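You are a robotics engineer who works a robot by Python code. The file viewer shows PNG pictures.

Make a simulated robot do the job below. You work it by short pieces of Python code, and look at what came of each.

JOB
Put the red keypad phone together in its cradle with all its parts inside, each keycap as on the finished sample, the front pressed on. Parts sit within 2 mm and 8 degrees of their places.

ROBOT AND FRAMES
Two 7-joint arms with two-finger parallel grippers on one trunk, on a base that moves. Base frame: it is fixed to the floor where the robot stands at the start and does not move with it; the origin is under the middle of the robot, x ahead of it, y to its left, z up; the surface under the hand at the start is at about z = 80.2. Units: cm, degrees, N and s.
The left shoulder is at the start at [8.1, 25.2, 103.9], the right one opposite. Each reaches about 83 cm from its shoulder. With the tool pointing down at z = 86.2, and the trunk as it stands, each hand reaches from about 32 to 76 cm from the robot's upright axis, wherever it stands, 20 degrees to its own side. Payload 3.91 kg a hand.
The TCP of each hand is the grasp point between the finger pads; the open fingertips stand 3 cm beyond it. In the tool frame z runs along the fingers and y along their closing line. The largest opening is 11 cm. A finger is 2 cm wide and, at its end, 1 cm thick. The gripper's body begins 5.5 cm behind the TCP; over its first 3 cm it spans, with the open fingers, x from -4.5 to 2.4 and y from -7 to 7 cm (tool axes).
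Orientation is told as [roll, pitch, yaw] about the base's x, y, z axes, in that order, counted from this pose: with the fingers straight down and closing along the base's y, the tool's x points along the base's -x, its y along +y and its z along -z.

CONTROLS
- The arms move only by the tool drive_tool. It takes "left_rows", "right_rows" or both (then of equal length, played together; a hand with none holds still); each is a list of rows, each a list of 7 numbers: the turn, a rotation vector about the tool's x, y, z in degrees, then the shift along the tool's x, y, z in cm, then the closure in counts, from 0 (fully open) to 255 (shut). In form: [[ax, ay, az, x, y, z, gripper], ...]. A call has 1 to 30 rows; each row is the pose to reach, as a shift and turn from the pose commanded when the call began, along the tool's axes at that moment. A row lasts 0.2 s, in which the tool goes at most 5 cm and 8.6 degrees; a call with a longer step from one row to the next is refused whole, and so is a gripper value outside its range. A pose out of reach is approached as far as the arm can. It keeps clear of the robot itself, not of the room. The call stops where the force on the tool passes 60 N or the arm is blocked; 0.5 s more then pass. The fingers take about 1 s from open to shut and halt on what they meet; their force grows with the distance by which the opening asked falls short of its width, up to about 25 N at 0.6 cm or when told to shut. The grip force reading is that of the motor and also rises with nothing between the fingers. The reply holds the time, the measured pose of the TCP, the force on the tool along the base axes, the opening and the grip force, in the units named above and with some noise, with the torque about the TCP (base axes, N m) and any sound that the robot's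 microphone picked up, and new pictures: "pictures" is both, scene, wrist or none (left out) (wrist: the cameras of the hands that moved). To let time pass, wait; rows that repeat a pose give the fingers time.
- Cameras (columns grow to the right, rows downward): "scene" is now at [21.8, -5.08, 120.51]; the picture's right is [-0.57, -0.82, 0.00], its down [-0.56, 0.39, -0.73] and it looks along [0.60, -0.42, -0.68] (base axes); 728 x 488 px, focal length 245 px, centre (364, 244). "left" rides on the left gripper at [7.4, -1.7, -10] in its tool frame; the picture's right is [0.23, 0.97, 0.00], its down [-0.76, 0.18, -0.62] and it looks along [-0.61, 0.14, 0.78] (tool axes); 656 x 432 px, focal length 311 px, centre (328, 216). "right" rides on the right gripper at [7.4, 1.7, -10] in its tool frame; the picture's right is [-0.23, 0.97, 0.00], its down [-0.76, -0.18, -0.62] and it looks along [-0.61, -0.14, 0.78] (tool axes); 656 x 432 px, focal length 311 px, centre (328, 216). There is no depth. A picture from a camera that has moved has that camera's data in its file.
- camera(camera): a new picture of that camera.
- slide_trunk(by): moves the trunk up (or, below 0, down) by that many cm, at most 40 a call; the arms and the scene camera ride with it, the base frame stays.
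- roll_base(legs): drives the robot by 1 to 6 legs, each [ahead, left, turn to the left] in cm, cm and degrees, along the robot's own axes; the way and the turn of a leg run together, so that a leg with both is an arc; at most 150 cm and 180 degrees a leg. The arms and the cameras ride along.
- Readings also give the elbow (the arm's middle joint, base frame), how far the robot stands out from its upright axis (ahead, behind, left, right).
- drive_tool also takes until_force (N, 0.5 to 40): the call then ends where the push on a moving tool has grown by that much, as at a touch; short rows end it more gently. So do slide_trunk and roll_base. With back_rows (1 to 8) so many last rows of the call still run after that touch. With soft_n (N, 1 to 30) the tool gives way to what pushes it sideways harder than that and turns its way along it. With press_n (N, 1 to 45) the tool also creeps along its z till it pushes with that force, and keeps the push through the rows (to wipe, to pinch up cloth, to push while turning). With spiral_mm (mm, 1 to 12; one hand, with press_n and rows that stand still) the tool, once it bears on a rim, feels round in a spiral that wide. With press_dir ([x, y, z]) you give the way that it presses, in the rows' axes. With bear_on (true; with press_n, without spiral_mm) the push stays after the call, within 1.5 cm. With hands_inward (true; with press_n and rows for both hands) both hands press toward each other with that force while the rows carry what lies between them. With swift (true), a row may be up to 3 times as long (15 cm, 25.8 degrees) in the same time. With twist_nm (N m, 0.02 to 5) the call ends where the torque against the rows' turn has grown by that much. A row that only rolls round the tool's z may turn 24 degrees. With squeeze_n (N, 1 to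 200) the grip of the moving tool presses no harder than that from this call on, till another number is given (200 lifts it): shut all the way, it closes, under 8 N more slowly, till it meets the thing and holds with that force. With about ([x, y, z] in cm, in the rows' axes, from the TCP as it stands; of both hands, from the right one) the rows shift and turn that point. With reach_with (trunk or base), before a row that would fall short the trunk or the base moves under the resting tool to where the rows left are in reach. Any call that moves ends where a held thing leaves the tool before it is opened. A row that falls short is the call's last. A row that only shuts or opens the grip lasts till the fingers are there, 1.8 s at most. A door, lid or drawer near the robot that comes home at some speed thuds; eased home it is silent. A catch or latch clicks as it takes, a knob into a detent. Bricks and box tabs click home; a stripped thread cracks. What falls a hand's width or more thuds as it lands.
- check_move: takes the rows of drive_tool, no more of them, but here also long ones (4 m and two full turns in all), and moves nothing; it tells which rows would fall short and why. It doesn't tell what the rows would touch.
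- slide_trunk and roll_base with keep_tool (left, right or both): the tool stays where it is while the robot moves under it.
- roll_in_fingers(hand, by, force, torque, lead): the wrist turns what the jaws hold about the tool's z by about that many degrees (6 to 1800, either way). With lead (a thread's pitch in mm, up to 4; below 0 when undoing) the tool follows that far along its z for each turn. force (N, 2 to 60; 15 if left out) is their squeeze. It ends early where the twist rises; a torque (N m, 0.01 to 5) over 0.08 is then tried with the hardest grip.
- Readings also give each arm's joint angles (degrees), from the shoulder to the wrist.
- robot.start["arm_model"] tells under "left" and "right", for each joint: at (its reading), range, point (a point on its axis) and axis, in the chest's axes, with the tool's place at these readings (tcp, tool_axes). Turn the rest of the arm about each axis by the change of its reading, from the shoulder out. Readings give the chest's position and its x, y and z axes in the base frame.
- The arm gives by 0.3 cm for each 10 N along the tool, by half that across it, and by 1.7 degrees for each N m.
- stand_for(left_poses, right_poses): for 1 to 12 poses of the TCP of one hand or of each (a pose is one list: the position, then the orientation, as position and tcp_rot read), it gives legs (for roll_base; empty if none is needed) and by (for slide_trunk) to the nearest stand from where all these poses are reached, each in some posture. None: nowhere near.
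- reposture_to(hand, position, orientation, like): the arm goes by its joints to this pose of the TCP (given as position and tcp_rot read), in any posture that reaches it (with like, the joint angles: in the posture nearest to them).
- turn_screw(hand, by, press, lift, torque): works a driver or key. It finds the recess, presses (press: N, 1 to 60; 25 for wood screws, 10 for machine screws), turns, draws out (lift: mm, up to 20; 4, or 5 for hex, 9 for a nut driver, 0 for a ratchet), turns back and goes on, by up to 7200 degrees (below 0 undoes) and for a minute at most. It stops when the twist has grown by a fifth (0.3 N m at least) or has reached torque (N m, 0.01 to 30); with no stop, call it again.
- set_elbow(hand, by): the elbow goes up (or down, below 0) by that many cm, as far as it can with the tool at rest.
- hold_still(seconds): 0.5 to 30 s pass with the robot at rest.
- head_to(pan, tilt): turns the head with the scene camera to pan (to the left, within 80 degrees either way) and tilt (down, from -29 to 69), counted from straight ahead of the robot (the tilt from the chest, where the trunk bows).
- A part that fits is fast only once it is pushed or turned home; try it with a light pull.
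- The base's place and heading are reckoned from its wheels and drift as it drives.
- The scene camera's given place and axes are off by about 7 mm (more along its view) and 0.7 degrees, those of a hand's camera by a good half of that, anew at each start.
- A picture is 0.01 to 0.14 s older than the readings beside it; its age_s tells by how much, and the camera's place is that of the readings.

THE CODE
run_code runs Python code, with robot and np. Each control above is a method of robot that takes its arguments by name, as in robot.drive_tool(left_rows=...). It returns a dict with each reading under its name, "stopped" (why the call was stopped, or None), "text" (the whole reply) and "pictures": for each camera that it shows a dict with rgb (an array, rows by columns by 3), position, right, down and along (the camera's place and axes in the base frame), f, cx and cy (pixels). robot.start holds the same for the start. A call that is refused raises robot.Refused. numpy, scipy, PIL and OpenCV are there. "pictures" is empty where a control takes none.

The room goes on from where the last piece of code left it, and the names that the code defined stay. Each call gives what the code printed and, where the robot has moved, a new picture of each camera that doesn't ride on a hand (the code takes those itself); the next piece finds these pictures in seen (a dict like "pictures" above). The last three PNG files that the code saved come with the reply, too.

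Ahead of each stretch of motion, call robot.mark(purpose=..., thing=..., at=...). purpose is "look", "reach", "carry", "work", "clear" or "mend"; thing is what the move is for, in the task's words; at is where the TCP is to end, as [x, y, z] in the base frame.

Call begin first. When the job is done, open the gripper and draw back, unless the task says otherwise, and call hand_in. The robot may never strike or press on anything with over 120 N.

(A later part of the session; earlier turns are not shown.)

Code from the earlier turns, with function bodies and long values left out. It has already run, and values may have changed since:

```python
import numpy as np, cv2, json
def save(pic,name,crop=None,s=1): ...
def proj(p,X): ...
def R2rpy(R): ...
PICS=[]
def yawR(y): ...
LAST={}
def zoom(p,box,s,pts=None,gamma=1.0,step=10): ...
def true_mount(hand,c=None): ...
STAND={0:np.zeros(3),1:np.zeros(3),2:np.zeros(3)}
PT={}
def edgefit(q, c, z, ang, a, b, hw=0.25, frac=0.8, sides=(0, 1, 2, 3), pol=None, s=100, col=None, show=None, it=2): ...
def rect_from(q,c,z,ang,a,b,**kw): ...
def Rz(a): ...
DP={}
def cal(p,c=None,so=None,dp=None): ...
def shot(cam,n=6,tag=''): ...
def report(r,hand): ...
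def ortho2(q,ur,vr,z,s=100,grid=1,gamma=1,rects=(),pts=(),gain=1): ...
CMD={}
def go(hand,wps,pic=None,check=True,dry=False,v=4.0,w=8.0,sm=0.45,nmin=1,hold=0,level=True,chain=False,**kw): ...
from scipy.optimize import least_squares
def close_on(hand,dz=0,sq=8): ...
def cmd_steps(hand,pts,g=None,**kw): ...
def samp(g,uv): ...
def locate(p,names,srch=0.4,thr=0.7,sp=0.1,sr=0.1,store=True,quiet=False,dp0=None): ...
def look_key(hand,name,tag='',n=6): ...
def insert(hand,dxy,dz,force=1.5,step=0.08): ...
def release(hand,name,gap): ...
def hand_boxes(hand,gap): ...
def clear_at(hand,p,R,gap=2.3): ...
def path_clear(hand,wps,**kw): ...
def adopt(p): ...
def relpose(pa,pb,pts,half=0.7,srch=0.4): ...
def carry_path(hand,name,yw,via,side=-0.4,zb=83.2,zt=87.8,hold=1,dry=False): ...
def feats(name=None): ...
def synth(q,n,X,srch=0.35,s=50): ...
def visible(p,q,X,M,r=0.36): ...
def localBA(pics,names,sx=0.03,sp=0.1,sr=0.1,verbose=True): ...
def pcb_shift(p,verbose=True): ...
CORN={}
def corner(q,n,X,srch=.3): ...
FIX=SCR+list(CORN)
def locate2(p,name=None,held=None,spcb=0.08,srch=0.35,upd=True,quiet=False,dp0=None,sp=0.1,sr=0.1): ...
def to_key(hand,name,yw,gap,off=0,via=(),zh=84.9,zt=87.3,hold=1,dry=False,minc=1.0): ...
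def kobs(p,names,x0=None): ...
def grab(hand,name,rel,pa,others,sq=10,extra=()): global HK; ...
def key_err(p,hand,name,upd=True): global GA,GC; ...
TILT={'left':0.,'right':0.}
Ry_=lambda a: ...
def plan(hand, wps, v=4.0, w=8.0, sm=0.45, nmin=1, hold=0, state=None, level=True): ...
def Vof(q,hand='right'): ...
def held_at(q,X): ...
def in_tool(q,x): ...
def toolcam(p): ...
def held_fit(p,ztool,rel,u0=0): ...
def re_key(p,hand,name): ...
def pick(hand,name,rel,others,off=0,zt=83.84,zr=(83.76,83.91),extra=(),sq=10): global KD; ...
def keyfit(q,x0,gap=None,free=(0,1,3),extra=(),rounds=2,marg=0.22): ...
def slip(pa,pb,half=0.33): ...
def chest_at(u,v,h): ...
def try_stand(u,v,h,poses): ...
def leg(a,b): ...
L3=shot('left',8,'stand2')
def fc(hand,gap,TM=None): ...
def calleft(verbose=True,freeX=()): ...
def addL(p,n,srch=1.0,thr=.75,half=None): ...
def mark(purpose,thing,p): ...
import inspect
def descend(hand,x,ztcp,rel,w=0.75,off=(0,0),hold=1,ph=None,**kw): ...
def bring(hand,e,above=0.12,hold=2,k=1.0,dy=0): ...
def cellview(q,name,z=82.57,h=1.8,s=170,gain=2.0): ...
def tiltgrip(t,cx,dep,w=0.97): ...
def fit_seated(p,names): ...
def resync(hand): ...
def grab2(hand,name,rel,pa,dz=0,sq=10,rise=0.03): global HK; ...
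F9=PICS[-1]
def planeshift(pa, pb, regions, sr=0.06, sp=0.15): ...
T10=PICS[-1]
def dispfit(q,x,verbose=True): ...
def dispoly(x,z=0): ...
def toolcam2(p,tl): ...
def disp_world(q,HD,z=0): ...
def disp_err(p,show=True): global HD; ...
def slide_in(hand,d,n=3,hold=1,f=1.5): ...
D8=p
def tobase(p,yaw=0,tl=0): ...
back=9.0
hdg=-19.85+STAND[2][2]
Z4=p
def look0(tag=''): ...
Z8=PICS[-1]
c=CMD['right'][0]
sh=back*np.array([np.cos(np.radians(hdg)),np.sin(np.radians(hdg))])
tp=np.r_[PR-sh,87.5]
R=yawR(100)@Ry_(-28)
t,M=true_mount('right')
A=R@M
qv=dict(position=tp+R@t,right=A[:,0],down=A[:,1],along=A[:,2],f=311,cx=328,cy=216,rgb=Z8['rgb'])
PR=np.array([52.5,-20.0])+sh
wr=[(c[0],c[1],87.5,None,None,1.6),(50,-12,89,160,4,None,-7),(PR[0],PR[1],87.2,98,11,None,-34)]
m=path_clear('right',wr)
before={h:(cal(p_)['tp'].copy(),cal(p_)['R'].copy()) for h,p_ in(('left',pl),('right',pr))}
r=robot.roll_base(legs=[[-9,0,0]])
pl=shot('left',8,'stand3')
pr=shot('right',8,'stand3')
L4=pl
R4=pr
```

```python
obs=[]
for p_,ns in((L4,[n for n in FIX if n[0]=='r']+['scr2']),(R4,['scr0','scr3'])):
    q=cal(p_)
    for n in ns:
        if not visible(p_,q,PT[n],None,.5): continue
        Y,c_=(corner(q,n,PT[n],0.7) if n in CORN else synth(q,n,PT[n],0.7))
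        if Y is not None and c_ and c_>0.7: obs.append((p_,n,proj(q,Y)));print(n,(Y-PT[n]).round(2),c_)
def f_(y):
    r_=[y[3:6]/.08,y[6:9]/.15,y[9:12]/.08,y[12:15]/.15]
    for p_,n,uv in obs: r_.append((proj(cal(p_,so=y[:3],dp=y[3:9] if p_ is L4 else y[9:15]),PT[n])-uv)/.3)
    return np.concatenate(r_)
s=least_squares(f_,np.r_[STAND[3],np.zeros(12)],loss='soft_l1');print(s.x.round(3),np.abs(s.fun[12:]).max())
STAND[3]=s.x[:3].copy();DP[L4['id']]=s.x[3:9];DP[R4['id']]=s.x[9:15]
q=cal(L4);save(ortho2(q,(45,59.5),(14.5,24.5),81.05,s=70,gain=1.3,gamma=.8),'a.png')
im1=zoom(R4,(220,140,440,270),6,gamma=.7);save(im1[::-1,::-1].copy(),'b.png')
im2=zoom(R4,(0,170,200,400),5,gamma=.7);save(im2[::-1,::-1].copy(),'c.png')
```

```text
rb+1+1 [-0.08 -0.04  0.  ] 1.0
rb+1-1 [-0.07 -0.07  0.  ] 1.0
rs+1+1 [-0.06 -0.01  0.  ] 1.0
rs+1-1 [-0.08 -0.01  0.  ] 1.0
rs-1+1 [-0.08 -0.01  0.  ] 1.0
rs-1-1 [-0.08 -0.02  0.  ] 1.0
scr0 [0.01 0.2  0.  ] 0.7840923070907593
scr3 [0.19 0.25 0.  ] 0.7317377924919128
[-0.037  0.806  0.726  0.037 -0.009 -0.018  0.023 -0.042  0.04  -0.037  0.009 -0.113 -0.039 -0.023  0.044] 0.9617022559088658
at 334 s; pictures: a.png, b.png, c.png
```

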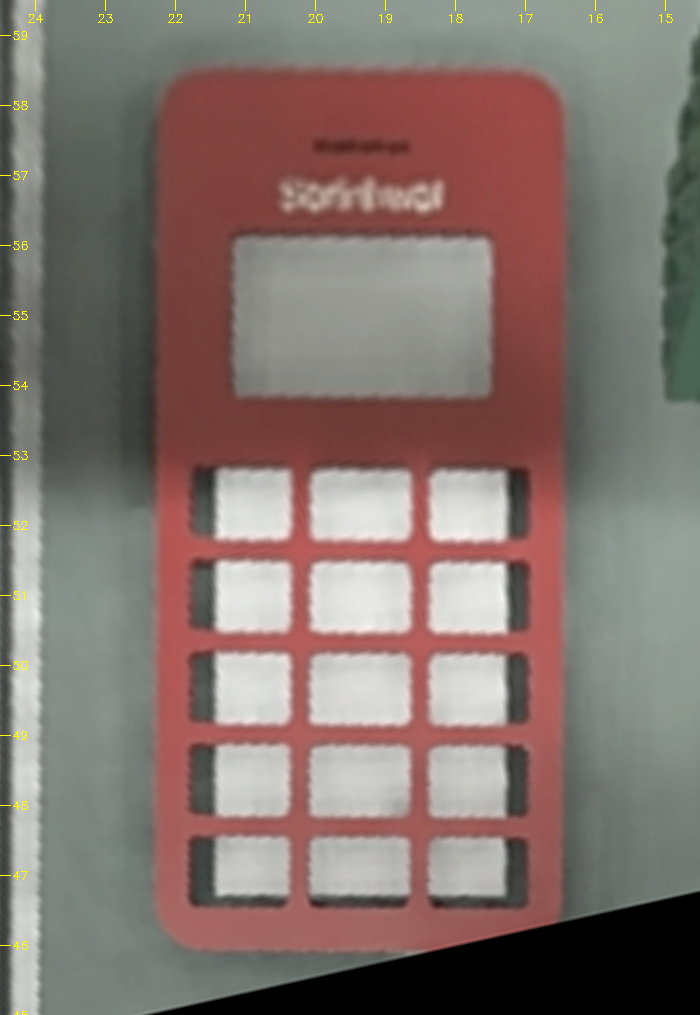

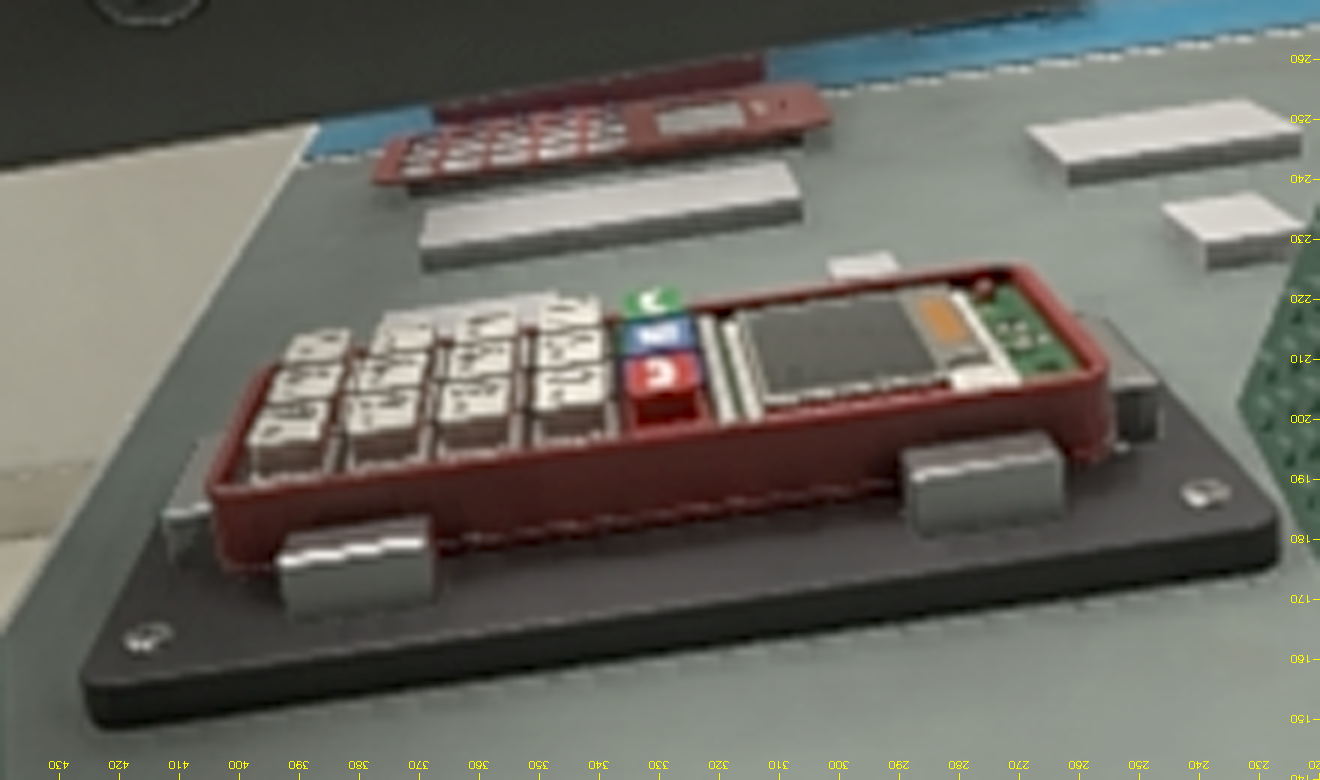

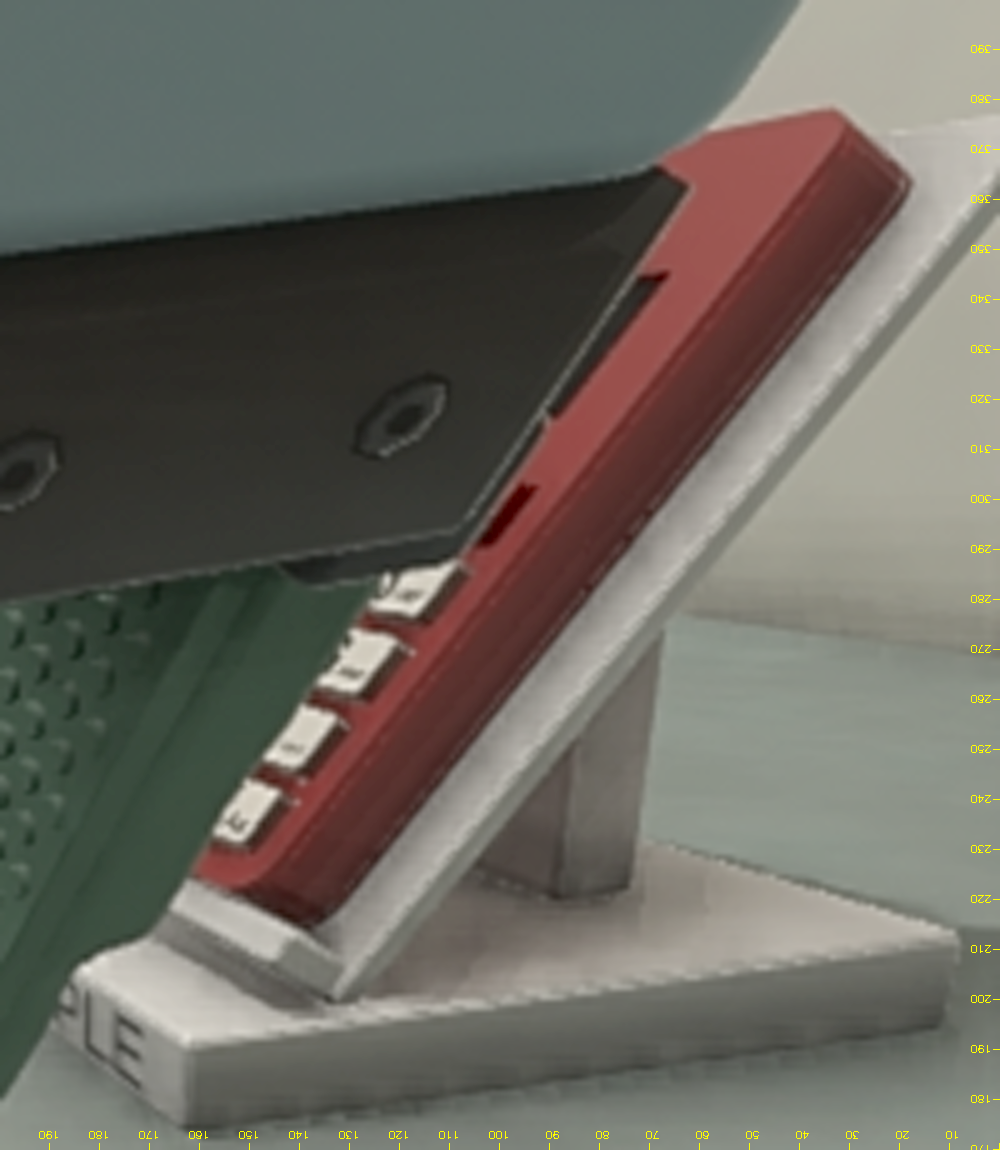

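```python
def frontfit(q,x,rows=range(5),cols=range(3),verbose=True,hz=None):
    # x=(u,v,ztop,ang) of the middle hole; fits holes (red->not red edges)
    P=[];Q=[];S=[]
    for i in rows:
        for j in cols:
            o=np.array([(2-i)*1.32,(1-j)*1.72,0]);c=(Rz(x[3])@o)[:2]+x[:2]
            cc,an,e=rect_from(q,c,x[2],x[3],0.51,0.71,hw=0.14,pol=1,col=(1,-1,0),frac=0.5)
            P.append(o[:2]);Q.append(cc);S.append((e[0][0]+e[1][0],e[2][0]+e[3][0]))
    P=np.array(P);Q=np.array(Q)
    s=least_squares(lambda y:((P*y[3])@Rz(y[2])[:2,:2].T+y[:2]-Q).ravel(),[x[0],x[1],x[3],1],loss='soft_l1',f_scale=0.02)
    if verbose: print('  holes',s.x.round(4),'rms %.3f'%np.sqrt((s.fun**2).mean()),'size',np.median(S,0).round(3))
    return s.x
q=cal(L4);FR=np.array([49.66,19.35,81.04,0.]);y=frontfit(q,FR);FR[[0,1,3]]=y[:3];y=frontfit(q,FR);FR[[0,1,3]]=y[:3]
print('z by scale',q['position'][2]-(q['position'][2]-81.04)/y[3])
cF=FR[:2]+(Rz(FR[3])@[2.55,0,0])[:2]
print('outline',rect_from(q,cF,81.04,FR[3],6.3,2.9,hw=0.2,pol=-1,col=(1,-1,0),frac=.4))
cW=FR[:2]+(Rz(FR[3])@[5.32,0,0])[:2]
for p_ in(L4,PICS[pl['id']-3],PICS[27],PICS[2],PICS[5]):
    try: print(p_['id'],p_['tag'],cal(p_)['position'].round(1),'window',rect_from(cal(p_),cW,81.04,FR[3],1.15,1.85,hw=0.3,pol=1,col=(1,-1,0),frac=.6))
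    except Exception as ex: print(p_['id'],ex)
for p_ in(Z8,Z4,T10,F9,D8):
    q=cal(p_);print(p_['id'],q['position'].round(1),'shell outer',edgefit(q,(52.56,-6.17),82.64,-0.2,6.3,2.9,hw=0.15,pol=-1,col=(1,-1,0),frac=.35))
    print('     inner',edgefit(q,(52.56,-6.17),82.64,-0.2,6.05,2.65,hw=0.15,pol=1,col=(1,-1,0),frac=.35))
```

```text
holes [49.6699 19.3621 -0.2558  0.9933] rms 0.007 size [1.057 1.439]
  holes [49.6698 19.3622 -0.2552  0.9933] rms 0.007 size [1.057 1.44 ]
z by scale 80.90968767109717
outline (array([52.21584574, 19.35690009]), np.float64(-0.1534390449905958), {0: (6.3, -0.3, 0.006), 1: (6.308, 0.54, 0.007), 2: (2.914, 0.28, 0.004), 3: (2.902, -0.08, 0.001)})
248 stand3 [ 44.7  17.1 100.4] window (array([54.99925354, 19.33000154]), np.float64(-0.08935031027417106), {0: (1.185, 0.5, 0.003), 1: (1.166, 0.13, 0.001), 2: (1.854, -0.91, 0.004), 3: (1.871, 0.0, 0.002)})
245 pre roll [ 52.9  14.3 100.4] window (array([54.77854972, 19.3969853 ]), np.float64(0.07717388584171553), {0: (0.964, 0.31, 0.001), 1: (1.387, 0.44, 0.001), 2: (1.903, 0.51, 0.004), 3: (1.788, -0.2, 0.004)})
27 speaker held [80.7  3.2 94.1] window (array([55.12266212, 19.42145275]), np.float64(1.4923396769910309), {0: (1.275, 3.21, 0.085), 1: (1.01, -2.01, 0.114), 2: (2.028, 1.11, 0.093), 3: (1.861, 11.94, 0.088)})
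2 stand1 [ 52.7  -3.4 125.2] window (array([54.94429863, 19.34024644]), np.float64(-0.11941167608123884), {0: (1.164, 0.44, 0.003), 1: (1.255, 0.31, 0.004), 2: (1.901, -1.01, 0.008), 3: (1.898, -0.71, 0.006)})
5 park [ 39.7  31.6 114.4] window (array([54.92108728, 19.29284936]), np.float64(0.14798429653894574), {0: (1.128, 0.44, 0.005), 1: (1.265, 0.44, 0.002), 2: (1.832, 0.4, 0.003), 3: (1.924, 0.1, 0.004)})
244 [55.1 -8.1 96.9] shell outer {0: (np.float64(6.345), np.float64(3.85), 0.117), 1: (np.float64(6.276), np.float64(-0.48), 0.009), 2: (np.float64(2.913), np.float64(0.03), 0.002), 3: (np.float64(2.935), np.float64(-1.01), 0.024)}
     inner {0: (np.float64(6.038), np.float64(-5.72), 0.109), 1: (np.float64(6.0), np.float64(-4.07), 0.07), 2: (np.float64(2.623), np.float64(-0.13), 0.032), 3: (np.float64(2.636), np.float64(-1.42), 0.019)}
237 [55.1 -8.2 97.7] shell outer {0: (np.float64(6.296), np.float64(-2.48), 0.093), 1: (np.float64(6.339), np.float64(-1.65), 0.13), 2: (np.float64(2.907), np.float64(0.03), 0.002), 3: (np.float64(2.941), np.float64(-1.27), 0.028)}
     inner {0: (np.float64(6.038), np.float64(-5.35), 0.111), 1: (np.float64(6.027), np.float64(-6.63), 0.082), 2: (np.float64(2.618), np.float64(-0.1), 0.024), 3: (np.float64(2.637), np.float64(-1.39), 0.022)}
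211 [ 53.6 -13.9  97.1] shell outer {0: (np.float64(6.287), np.float64(0.21), 0.001), 1: (np.float64(6.296), np.float64(0.28), 0.007), 2: (np.float64(2.9), np.float64(-0.22), 0.021), 3: (np.float64(2.958), np.float64(-0.06), 0.002)}
     inner {0: (np.float64(6.018), np.float64(-1.05), 0.003), 1: (np.float64(6.006), np.float64(-0.23), 0.008), 2: (np.float64(2.677), np.float64(-2.14), 0.065), 3: (np.float64(2.665), np.float64(-0.33), 0.004)}
188 [47.9  1.5 97.2] shell outer {0: (np.float64(6.261), np.float64(0.48), 0.006), 1: (np.float64(6.297), np.float64(0.07), 0.004), 2: (np.float64(2.968), np.float64(-1.08), 0.011), 3: (np.float64(2.927), np.float64(-0.1), 0.04)}
     inner {0: (np.float64(5.99), np.float64(0.08), 0.006), 1: (np.float64(5.969), np.float64(0.53), 0.006), 2: (np.float64(2.66), np.float64(-0.16), 0.013), 3: (np.float64(2.644), np.float64(1.68), 0.066)}
227 [47.6 -8.3 96.8] shell outer {0: (np.float64(6.286), np.float64(0.21), 0.003), 1: (np.float64(6.261), np.float64(-3.51), 0.127), 2: (np.float64(2.887), np.float64(-0.89), 0.014), 3: (np.float64(2.931), np.float64(-0.38), 0.008)}
     inner {0: (np.float64(6.013), np.float64(-0.08), 0.002), 1: (np.float64(6.071), np.float64(-0.08), 0.138), 2: (np.float64(2.583), np.float64(-2.14), 0.017), 3: (np.float64(2.647), np.float64(-0.4), 0.011)}
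at 334 s; pictures: none, as the robot has not moved
```

```python
def vprof(q,u0,u1,v,zs):
    U=np.linspace(u0,u1,80);P=np.stack([np.broadcast_to(U[None],(len(zs),80)),np.full((len(zs),80),v) if np.isscalar(v) else np.broadcast_to(np.linspace(*v,80)[None],(len(zs),80)),np.broadcast_to(zs[:,None],(len(zs),80))],-1)
    uv=proj(q,P);return np.stack([samp(q['rgb'][...,k].astype(float),uv).mean(1) for k in range(3)],1)
zs=np.arange(80.0,81.6,0.05);pr=shot('right',24,'side');DP[pr['id']]=DP[R4['id']];q=cal(pr)
A=vprof(q,53,57,16.44,zs)
for z,a in zip(zs,A): print('%.2f'%z,a.round(0),round(a[0]-a[1]))
print('riser edge');
B=vprof(q,47.6,50.6,2.295,zs);print([(round(z,2),int(b[1])) for z,b in zip(zs,B)])
# sample seam
for i in(121,107,82,83,99): print(i,cal(PICS[i])['position'].round(1))
save(zoom(pr,(295,230,385,262),14,gamma=.7)[::-1,::-1].copy(),'a.png')
save(zoom(pr,(5,320,75,385),14,gamma=.6)[::-1,::-1].copy(),'b.png')
save(zoom(L3,(0,40,120,220),6,gamma=.7),'c.png')
```

```text
80.00 [146. 145. 137.] 1
80.05 [128. 128. 120.] 0
80.10 [110. 110. 103.] -1
80.15 [95. 96. 88.] -1
80.20 [84. 86. 79.] -2
80.25 [76. 78. 71.] -2
80.30 [67. 69. 63.] -1
80.35 [56. 57. 51.] -1
80.40 [44. 44. 39.] 0
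80.45 [33. 32. 27.] 1
80.50 [25. 23. 18.] 3
80.55 [22. 17. 14.] 4
80.60 [22. 15. 12.] 6
80.65 [24. 15. 12.] 9
80.70 [28. 16. 13.] 12
80.75 [32. 17. 14.] 15
80.80 [37. 19. 16.] 18
80.85 [43. 21. 18.] 21
80.90 [49. 25. 21.] 24
80.95 [57. 30. 26.] 27
81.00 [65. 36. 32.] 29
81.05 [73. 43. 38.] 30
81.10 [80. 50. 45.] 30
81.15 [88. 58. 53.] 29
81.20 [95. 67. 61.] 28
81.25 [101.  75.  69.] 26
81.30 [106.  82.  75.] 24
81.35 [108.  86.  79.] 22
81.40 [108.  88.  81.] 21
81.45 [108.  88.  81.] 19
81.50 [107.  89.  81.] 18
81.55 [107.  90.  82.] 18
riser edge
[(np.float64(80.0), 100), (np.float64(80.05), 130), (np.float64(80.1), 151), (np.float64(80.15), 155), (np.float64(80.2), 152), (np.float64(80.25), 150), (np.float64(80.3), 145), (np.float64(80.35), 135), (np.float64(80.4), 123), (np.float64(80.45), 122), (np.float64(80.5), 129), (np.float64(80.55), 129), (np.float64(80.6), 111), (np.float64(80.65), 89), (np.float64(80.7), 87), (np.float64(80.75), 108), (np.float64(80.8), 137), (np.float64(80.85), 156), (np.float64(80.9), 166), (np.float64(80.95), 171), (np.float64(81.0), 168), (np.float64(81.05), 157), (np.float64(81.1), 145), (np.float64(81.15), 142), (np.float64(81.2), 150), (np.float64(81.25), 160), (np.float64(81.3), 166), (np.float64(81.35), 167), (np.float64(81.4), 161), (np.float64(81.45), 146), (np.float64(81.5), 125), (np.float64(81.55), 104)]
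121 [ 68.1 -24.1  95.6]
107 [ 91.2 -11.1  95.7]
82 [ 87.4 -16.9  95.5]
83 [ 87.4 -16.9  94.8]
99 [ 72.5 -26.6  94.9]
at 334 s; pictures: a.png, b.png, c.png
```

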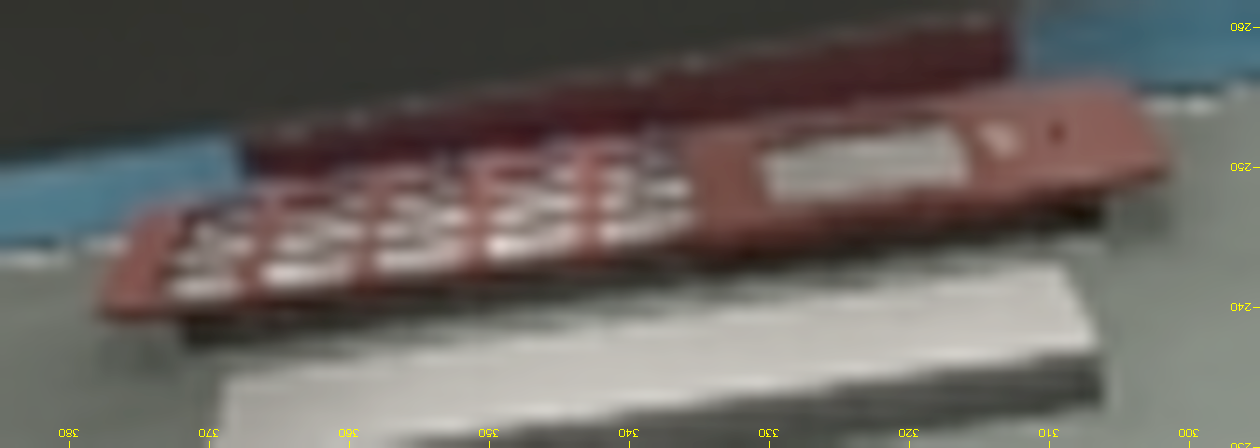

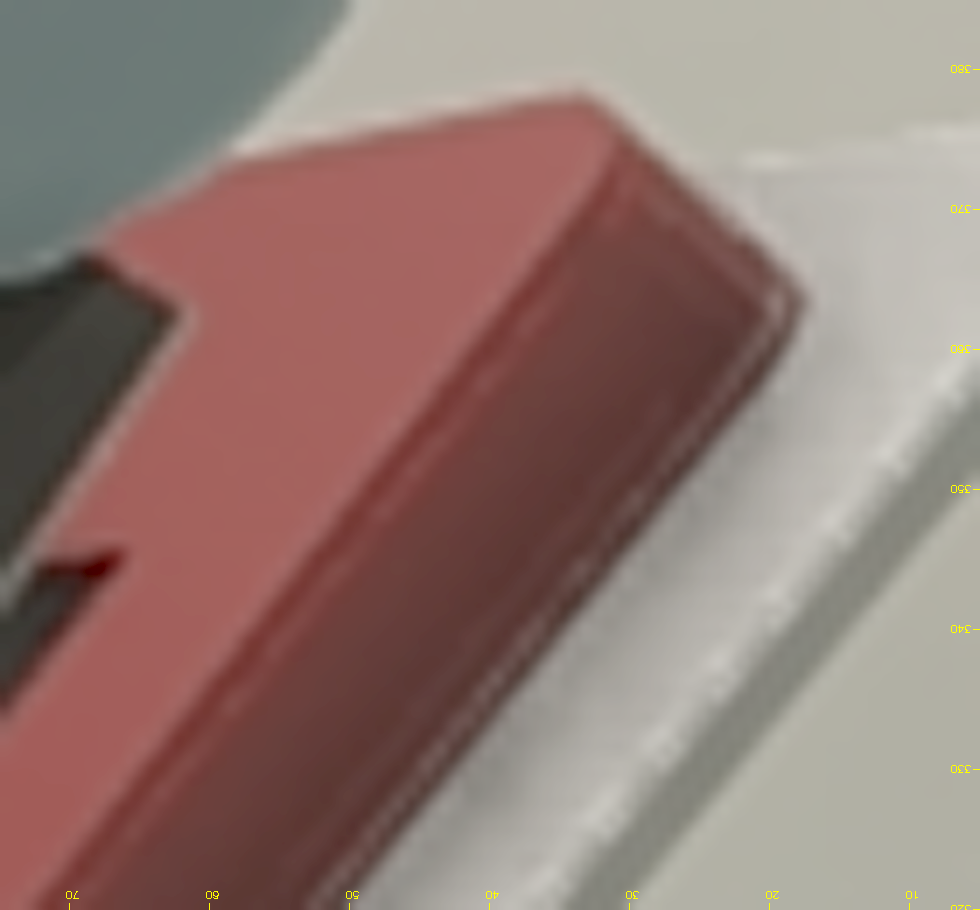

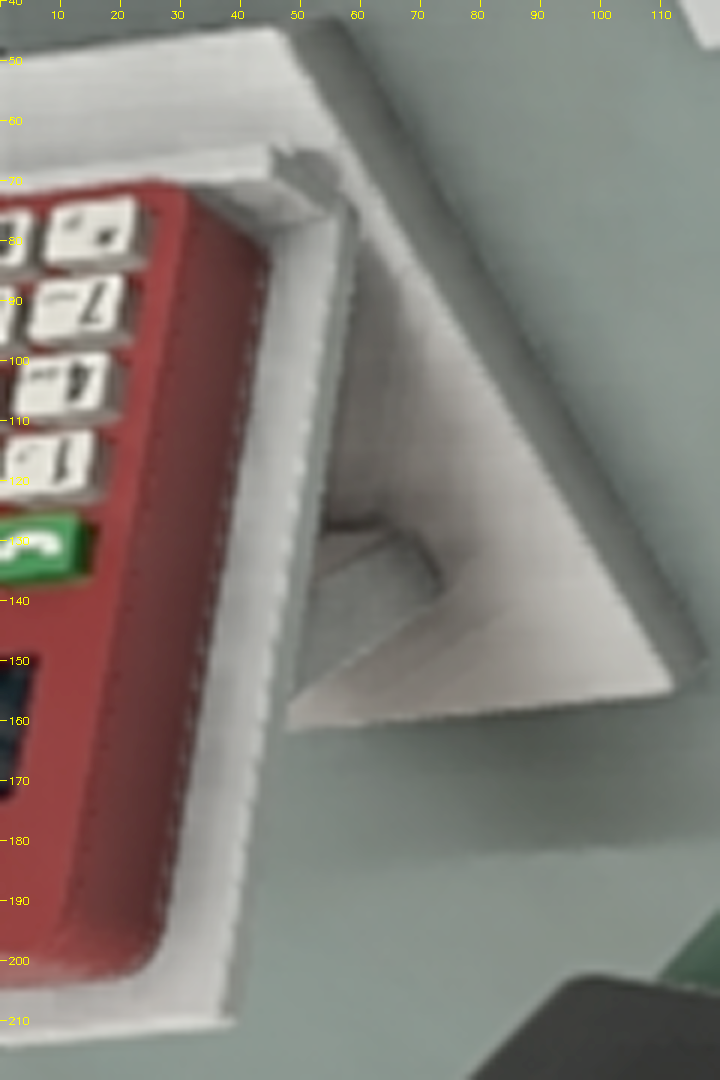

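```python
q=cal(L4,dp=np.zeros(6));CMD['left']=(q['tp'].copy()+[0,-0.1,0.05],yawR(-0.35));TILT['left']=0.0
FC=np.array([52.216,19.357]);FA=-0.2;G=FC+(Rz(FA)@[-1.2,0,0])[:2];print(G,CMD['left'][0],L4['raw'][0][2])
wf=[(G[0],G[1]-0.1,84.7,FA,6.8,2.0)]
go('left',wf,chain=True,hold=1,dry=True)
r=go('left',wf,chain=True,hold=1)
shot('left',1,'x');p=shot('left',8,'front hover');G1=p;q=cal(p);print(q['tp'].round(3),R2rpy(q['R']).round(2),LAST['r']['left_position'][2],p['raw'][0][2])
y=frontfit(q,np.array([49.70,19.377,80.93,-0.25]))
save(p,'b.png',s=1.5);save(ortho2(q,(45,59.5),(14.5,24.5),81.04,s=70,gain=1.3,gamma=.8),'a.png')
```

```text
[51.01600731 19.36118878] [52.24186727 19.1572359  89.4766627 ] 89.41591866768213
6 every row is in reach
left t=335.5 p=[51.3  18.65 84.44] rpy=[0.27 0.18] yaw=-1.11 gap=6.81 gf=0.1 F=[ 0.4 -0.3  0. ] el=[ 49.  49. 106.] q=[137, 71, -104, 143, -88, 86, -90] 
[50.947 19.437 84.442] [ 0.27  0.18 -0.39] 84.54 84.58347676771447
  holes [49.5727 19.3753 -0.2853  0.9936] rms 0.007 size [1.028 1.433]
at 336 s; pictures: scene, b.png, a.png
```

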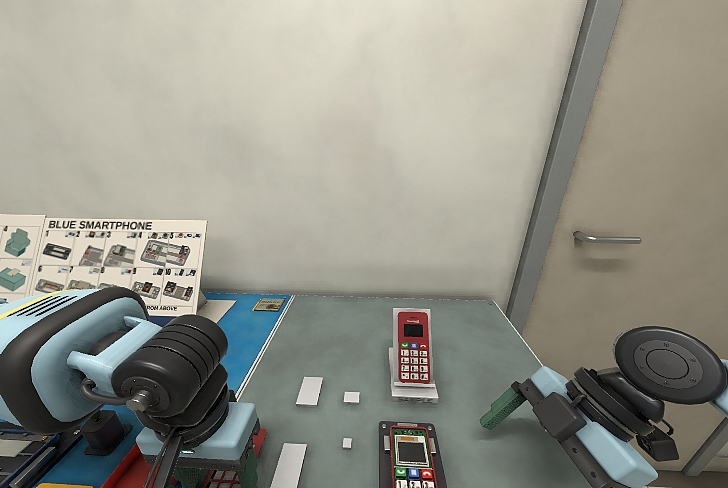

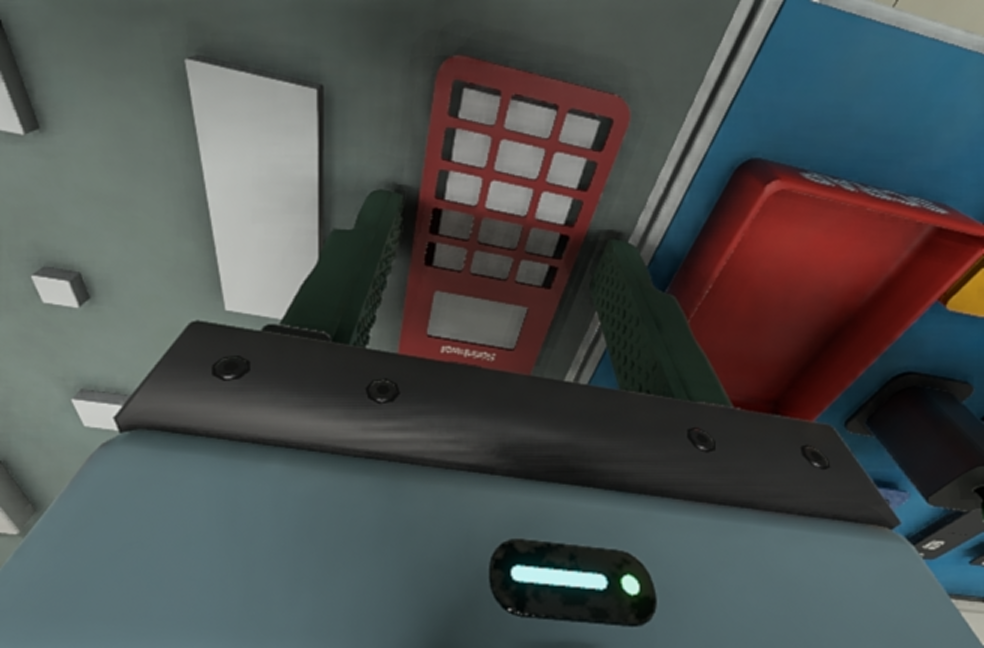

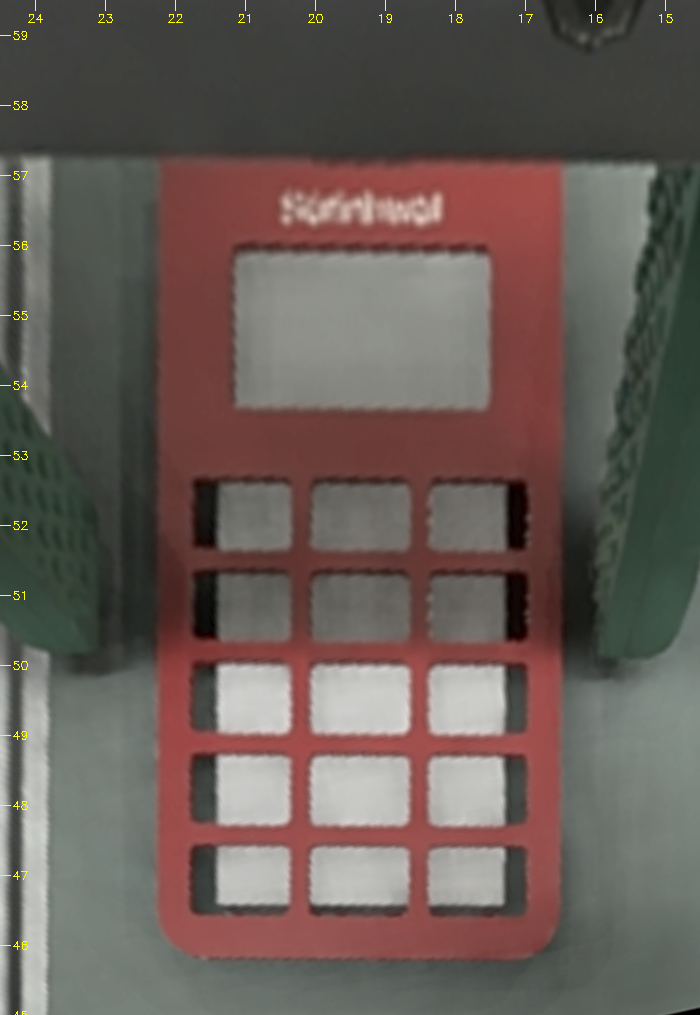

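```python
def front_z(p,x0):
    q=cal(p);y=frontfit(q,x0);dz=(q['position'][2]-x0[2])*(1/y[3]-1);return dz,y
dz,y=front_z(G1,np.array([49.58,19.375,80.94,-0.28]));print(dz)
DP[G1['id']]=np.array([0,0,dz,0,0,0.]);locate2(G1,None,spcb=0.01,upd=False,dp0=np.array([0.05,0,dz,0,0,0.]));print(cal(G1)['tp'],list(G1['loc']))
D=(0.03,-0.04,-0.69,0.1,-0.15,-0.15);r=cmd_steps('left',[tuple(np.array(D)*.5),D,D],until_force=3)
shot('left',1,'x');p=shot('left',8,'front low');G2=p;q=cal(p)
dz,y=front_z(p,np.array([49.58,19.375,80.94,-0.28]));print('fk',q['tp'].round(3),R2rpy(q['R']).round(2),'by holes %.3f'%(q['tp'][2]+dz),'read',LAST['r']['left_position'][2],round(p['raw'][0][2],2))
locate2(p,None,spcb=0.01,upd=False,dp0=np.array([0.05,0,dz,0,0,0.]));print(cal(p)['tp'],list(p['loc']))
save(p,'b.png',s=1.5)
```

```text
holes [49.5673 19.3742 -0.291   0.9925] rms 0.007 size [1.032 1.436]
0.11016974816757177
located 252 dp [ 0.077 -0.012  0.128 -0.005 -0.003  0.011] fix 2 pcb 0 rms 0.04 pcb shift [0. 0. 0.]  dropped []
[51.0239788  19.425296   84.56944909] ['rs-1+1', 'rs-1-1']
left t=336.3 p=[51.24 18.62 83.82] rpy=[0.25 0.16] yaw=-1.09 gap=6.81 gf=0.0 F=[0.1 0.  0.4] el=[ 49.  49. 106.] q=[136, 71, -105, 143, -90, 85, -89] 
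   fk moved [-0.058 -0.037 -0.626] [-0.02 -0.03  0.03] asked [ 0.03 -0.04 -0.69  0.1  -0.15 -0.15]
  holes [49.5463 19.3886 -0.2176  0.9921] rms 0.007 size [1.026 1.433]
fk [50.889 19.398 83.816] [ 0.25  0.16 -0.36] by holes 83.926 read 83.91 83.93
Traceback (most recent call last):
  File "code158", line 45, in locate2
    s=least_squares(f,np.r_[np.zeros(6) if dp0 is None else dp0,0,0,0],loss='soft_l1',f_scale=2);res=proj(cal(p,dp=s.x[:6]),Xs(s.x))-U;e=np.abs(res).max(1)*ok
  File "code158", line 44, in <lambda>
    f=lambda y:np.r_[(proj(cal(p,dp=y[:6]),Xs(y)[ok])-U[ok]).ravel()/0.2,(y[:3]-(0 if dp0 is None else dp0[:3]))/sp,(y[3:6]-(0 if dp0 is None else dp0[3:]))/sr,y[6:]/spcb/[1,1,6]]
                                           ~~^^^
  File "code158", line 42, in <lambda>
    Xs=lambda y:np.where(mv[:,None],T(X,y[6:]),X)
                                    ~^^^^^^^^^
  File "code158", line 41, in <lambda>
    T=lambda X_,y:(X_-o)@Rz(y[2]).T+o+[y[0],y[1],0]
                   ~~^~
ValueError: operands could not be broadcast together with shapes (0,) (3,)
at 336 s; pictures: scene
```

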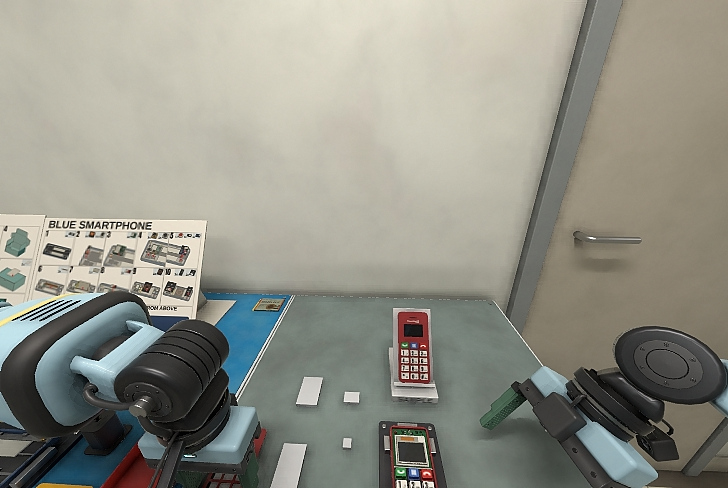

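```python
DP.pop(G2['id'],None)
r=cmd_steps('left',[(0,0,-0.08,0)]*2)
shot('left',1,'x');p=shot('left',8,'front low2');G3=p;q=cal(p)
dz,y=front_z(p,np.array([49.55,19.385,80.94,-0.25]));zz=q['tp'][2]+dz;print('fk',q['tp'].round(3),R2rpy(q['R']).round(2),'by holes %.3f'%zz,'read',LAST['r']['left_position'][2],round(p['raw'][0][2],2))
if 83.78<zz<83.885:
    r=close_on('left',0,10)
    shot('left',1,'x');p=shot('left',8,'front held');G4=p;t=toolcam2(p,0)
    x0=np.array([49.55-q['tp'][0]+0.04,0,80.94-zz,0.]);y=frontfit(t,x0);x0[[0,1,3]]=y[:3];y=frontfit(t,x0);print(x0,y)
    save(p,'b.png',s=1.5);save(ortho2(t,(-6,6.5),(-4.5,4.5),x0[2]+0.1,s=75,gain=1.3,gamma=.8),'a.png')
```

```text
left t=336.8 p=[51.29 18.51 83.73] rpy=[0.19 0.11] yaw=-1.09 gap=6.81 gf=0.0 F=[ 0.1 -0.3  0.8] el=[ 49.  49. 105.] q=[136, 70, -105, 143, -90, 85, -89] 
   fk moved [ 0.047 -0.109 -0.086] [-0.06 -0.04 -0.01] asked [ 0.    0.   -0.08  0.  ]
  holes [49.5952 19.3761 -0.2277  0.994 ] rms 0.007 size [1.026 1.433]
fk [50.938 19.29  83.73 ] [ 0.19  0.11 -0.37] by holes 83.813 read 83.94 83.89
left t=338.0 p=[51.29 18.51 83.73] rpy=[0.19 0.11] yaw=-1.09 gap=5.73 gf=9.1 F=[ 0.8 -0.1  0.1] el=[ 49.  49. 105.] q=[136, 70, -105, 143, -90, 85, -89] 
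   extra: {'left_mean force': [-0.02, 0.06, 0.07]}
   fk moved [ 0.002 -0.002  0.002]
  holes [-1.2801  0.0029  0.2127  1.0005] rms 0.008 size [1.04  1.444]
  holes [-1.2802  0.0029  0.2169  1.0006] rms 0.008 size [1.041 1.444]
[-1.28012637  0.00291039 -2.87293577  0.212667  ] [-1.28022874  0.00285165  0.21686021  1.00063134]
at 338 s; pictures: scene, b.png, a.png
```

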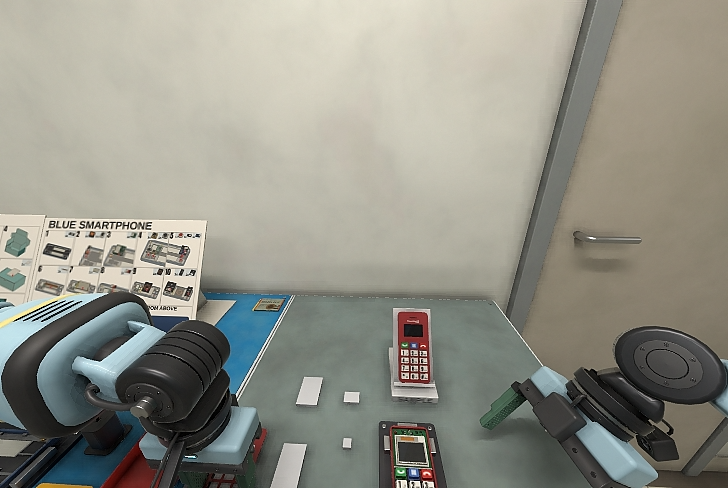

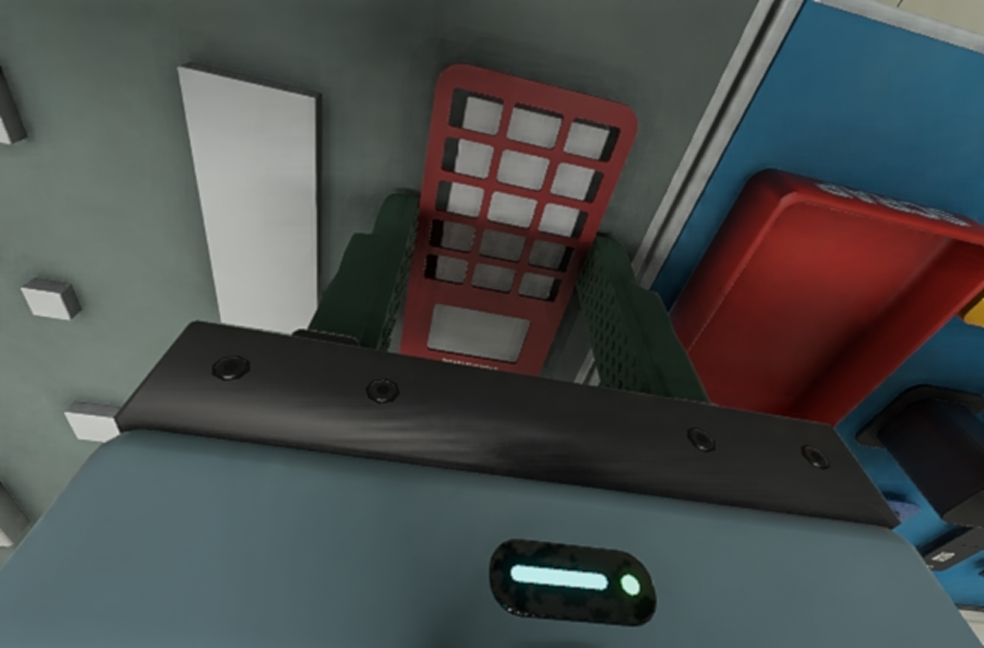

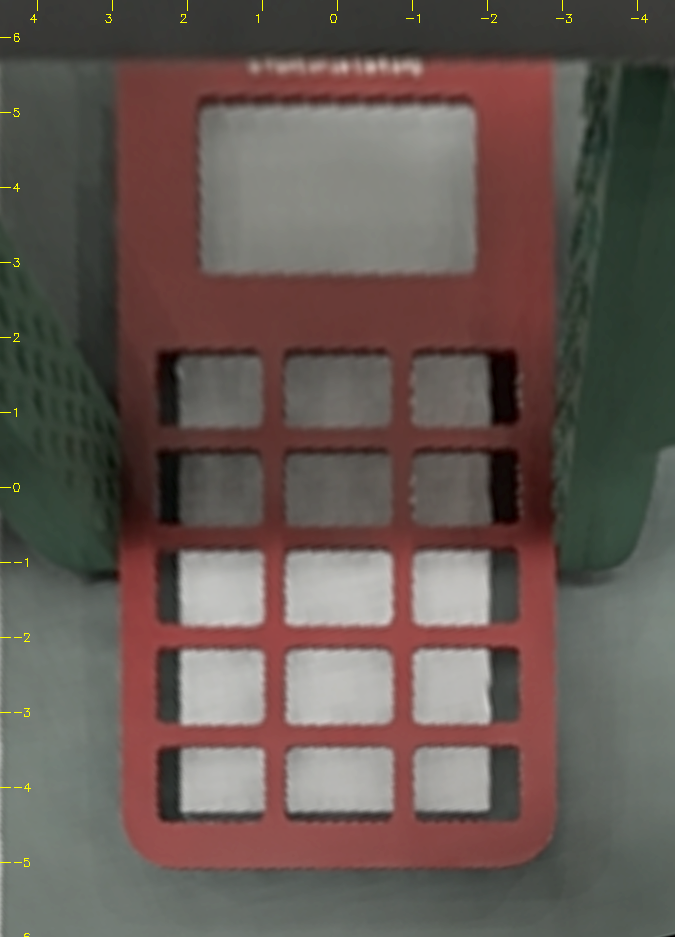

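```python
HF=np.array([-1.28,0.003,-2.88,0.215]);c=CMD['left'][0];yw=-0.2-HF[3]
PF=np.array([50.08+1.28,-6.125])
wf=[(c[0],c[1],c[2]+1.4,None,None,1.4),(51.2,14,87.6,yw,None,3.0),(PF[0],PF[1]+1.5,87.8,yw,None,3.2),(PF[0],PF[1]-0.15,86.85,yw,None,1.2)]
m=path_clear('left',wf);go('left',wf,chain=True,hold=1,dry=True);assert m>2
mark('carry','front',(PF[0],PF[1],85.65));r=go('left',wf,chain=True,hold=1)
shot('left',1,'x');p=shot('left',8,'front over');G5=p;pr=shot('right',8,'front over');R5=pr
q=cal(p);print(q['tp'].round(3),R2rpy(q['R']).round(2),LAST['r']['left_position'][2],p['raw'][0][2])
save(p,'b.png',s=1.5);t=toolcam2(p,0);save(ortho2(t,(-6,6.5),(-4.5,4.5),HF[2]+0.1,s=75,gain=1.5,gamma=.8),'a.png')
save(zoom(pr,(230,150,430,270),6,gamma=.7)[::-1,::-1].copy(),'c.png')
```

```text
rows 13 min clearance 12.35 fing-sample at row 12 [22.3, 22.2, 21.5, 20.0, 17.8, 15.8, 14.2, 13.1, 12.6, 12.6, 12.5, 12.4, 12.3]
14 every row is in reach
left t=340.9 p=[51.32 -7.03 86.47] rpy=[0.25 0.11] yaw=-1.13 gap=5.73 gf=8.7 F=[-0.6  0.2  0.1] el=[ 59.  23. 110.] q=[136, 20, -99, 111, -81, 82, -71] 
[51.292 -6.249 86.467] [ 0.25  0.11 -0.41] 86.42 86.54626806141512
at 341 s; pictures: scene, b.png, a.png, c.png
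```

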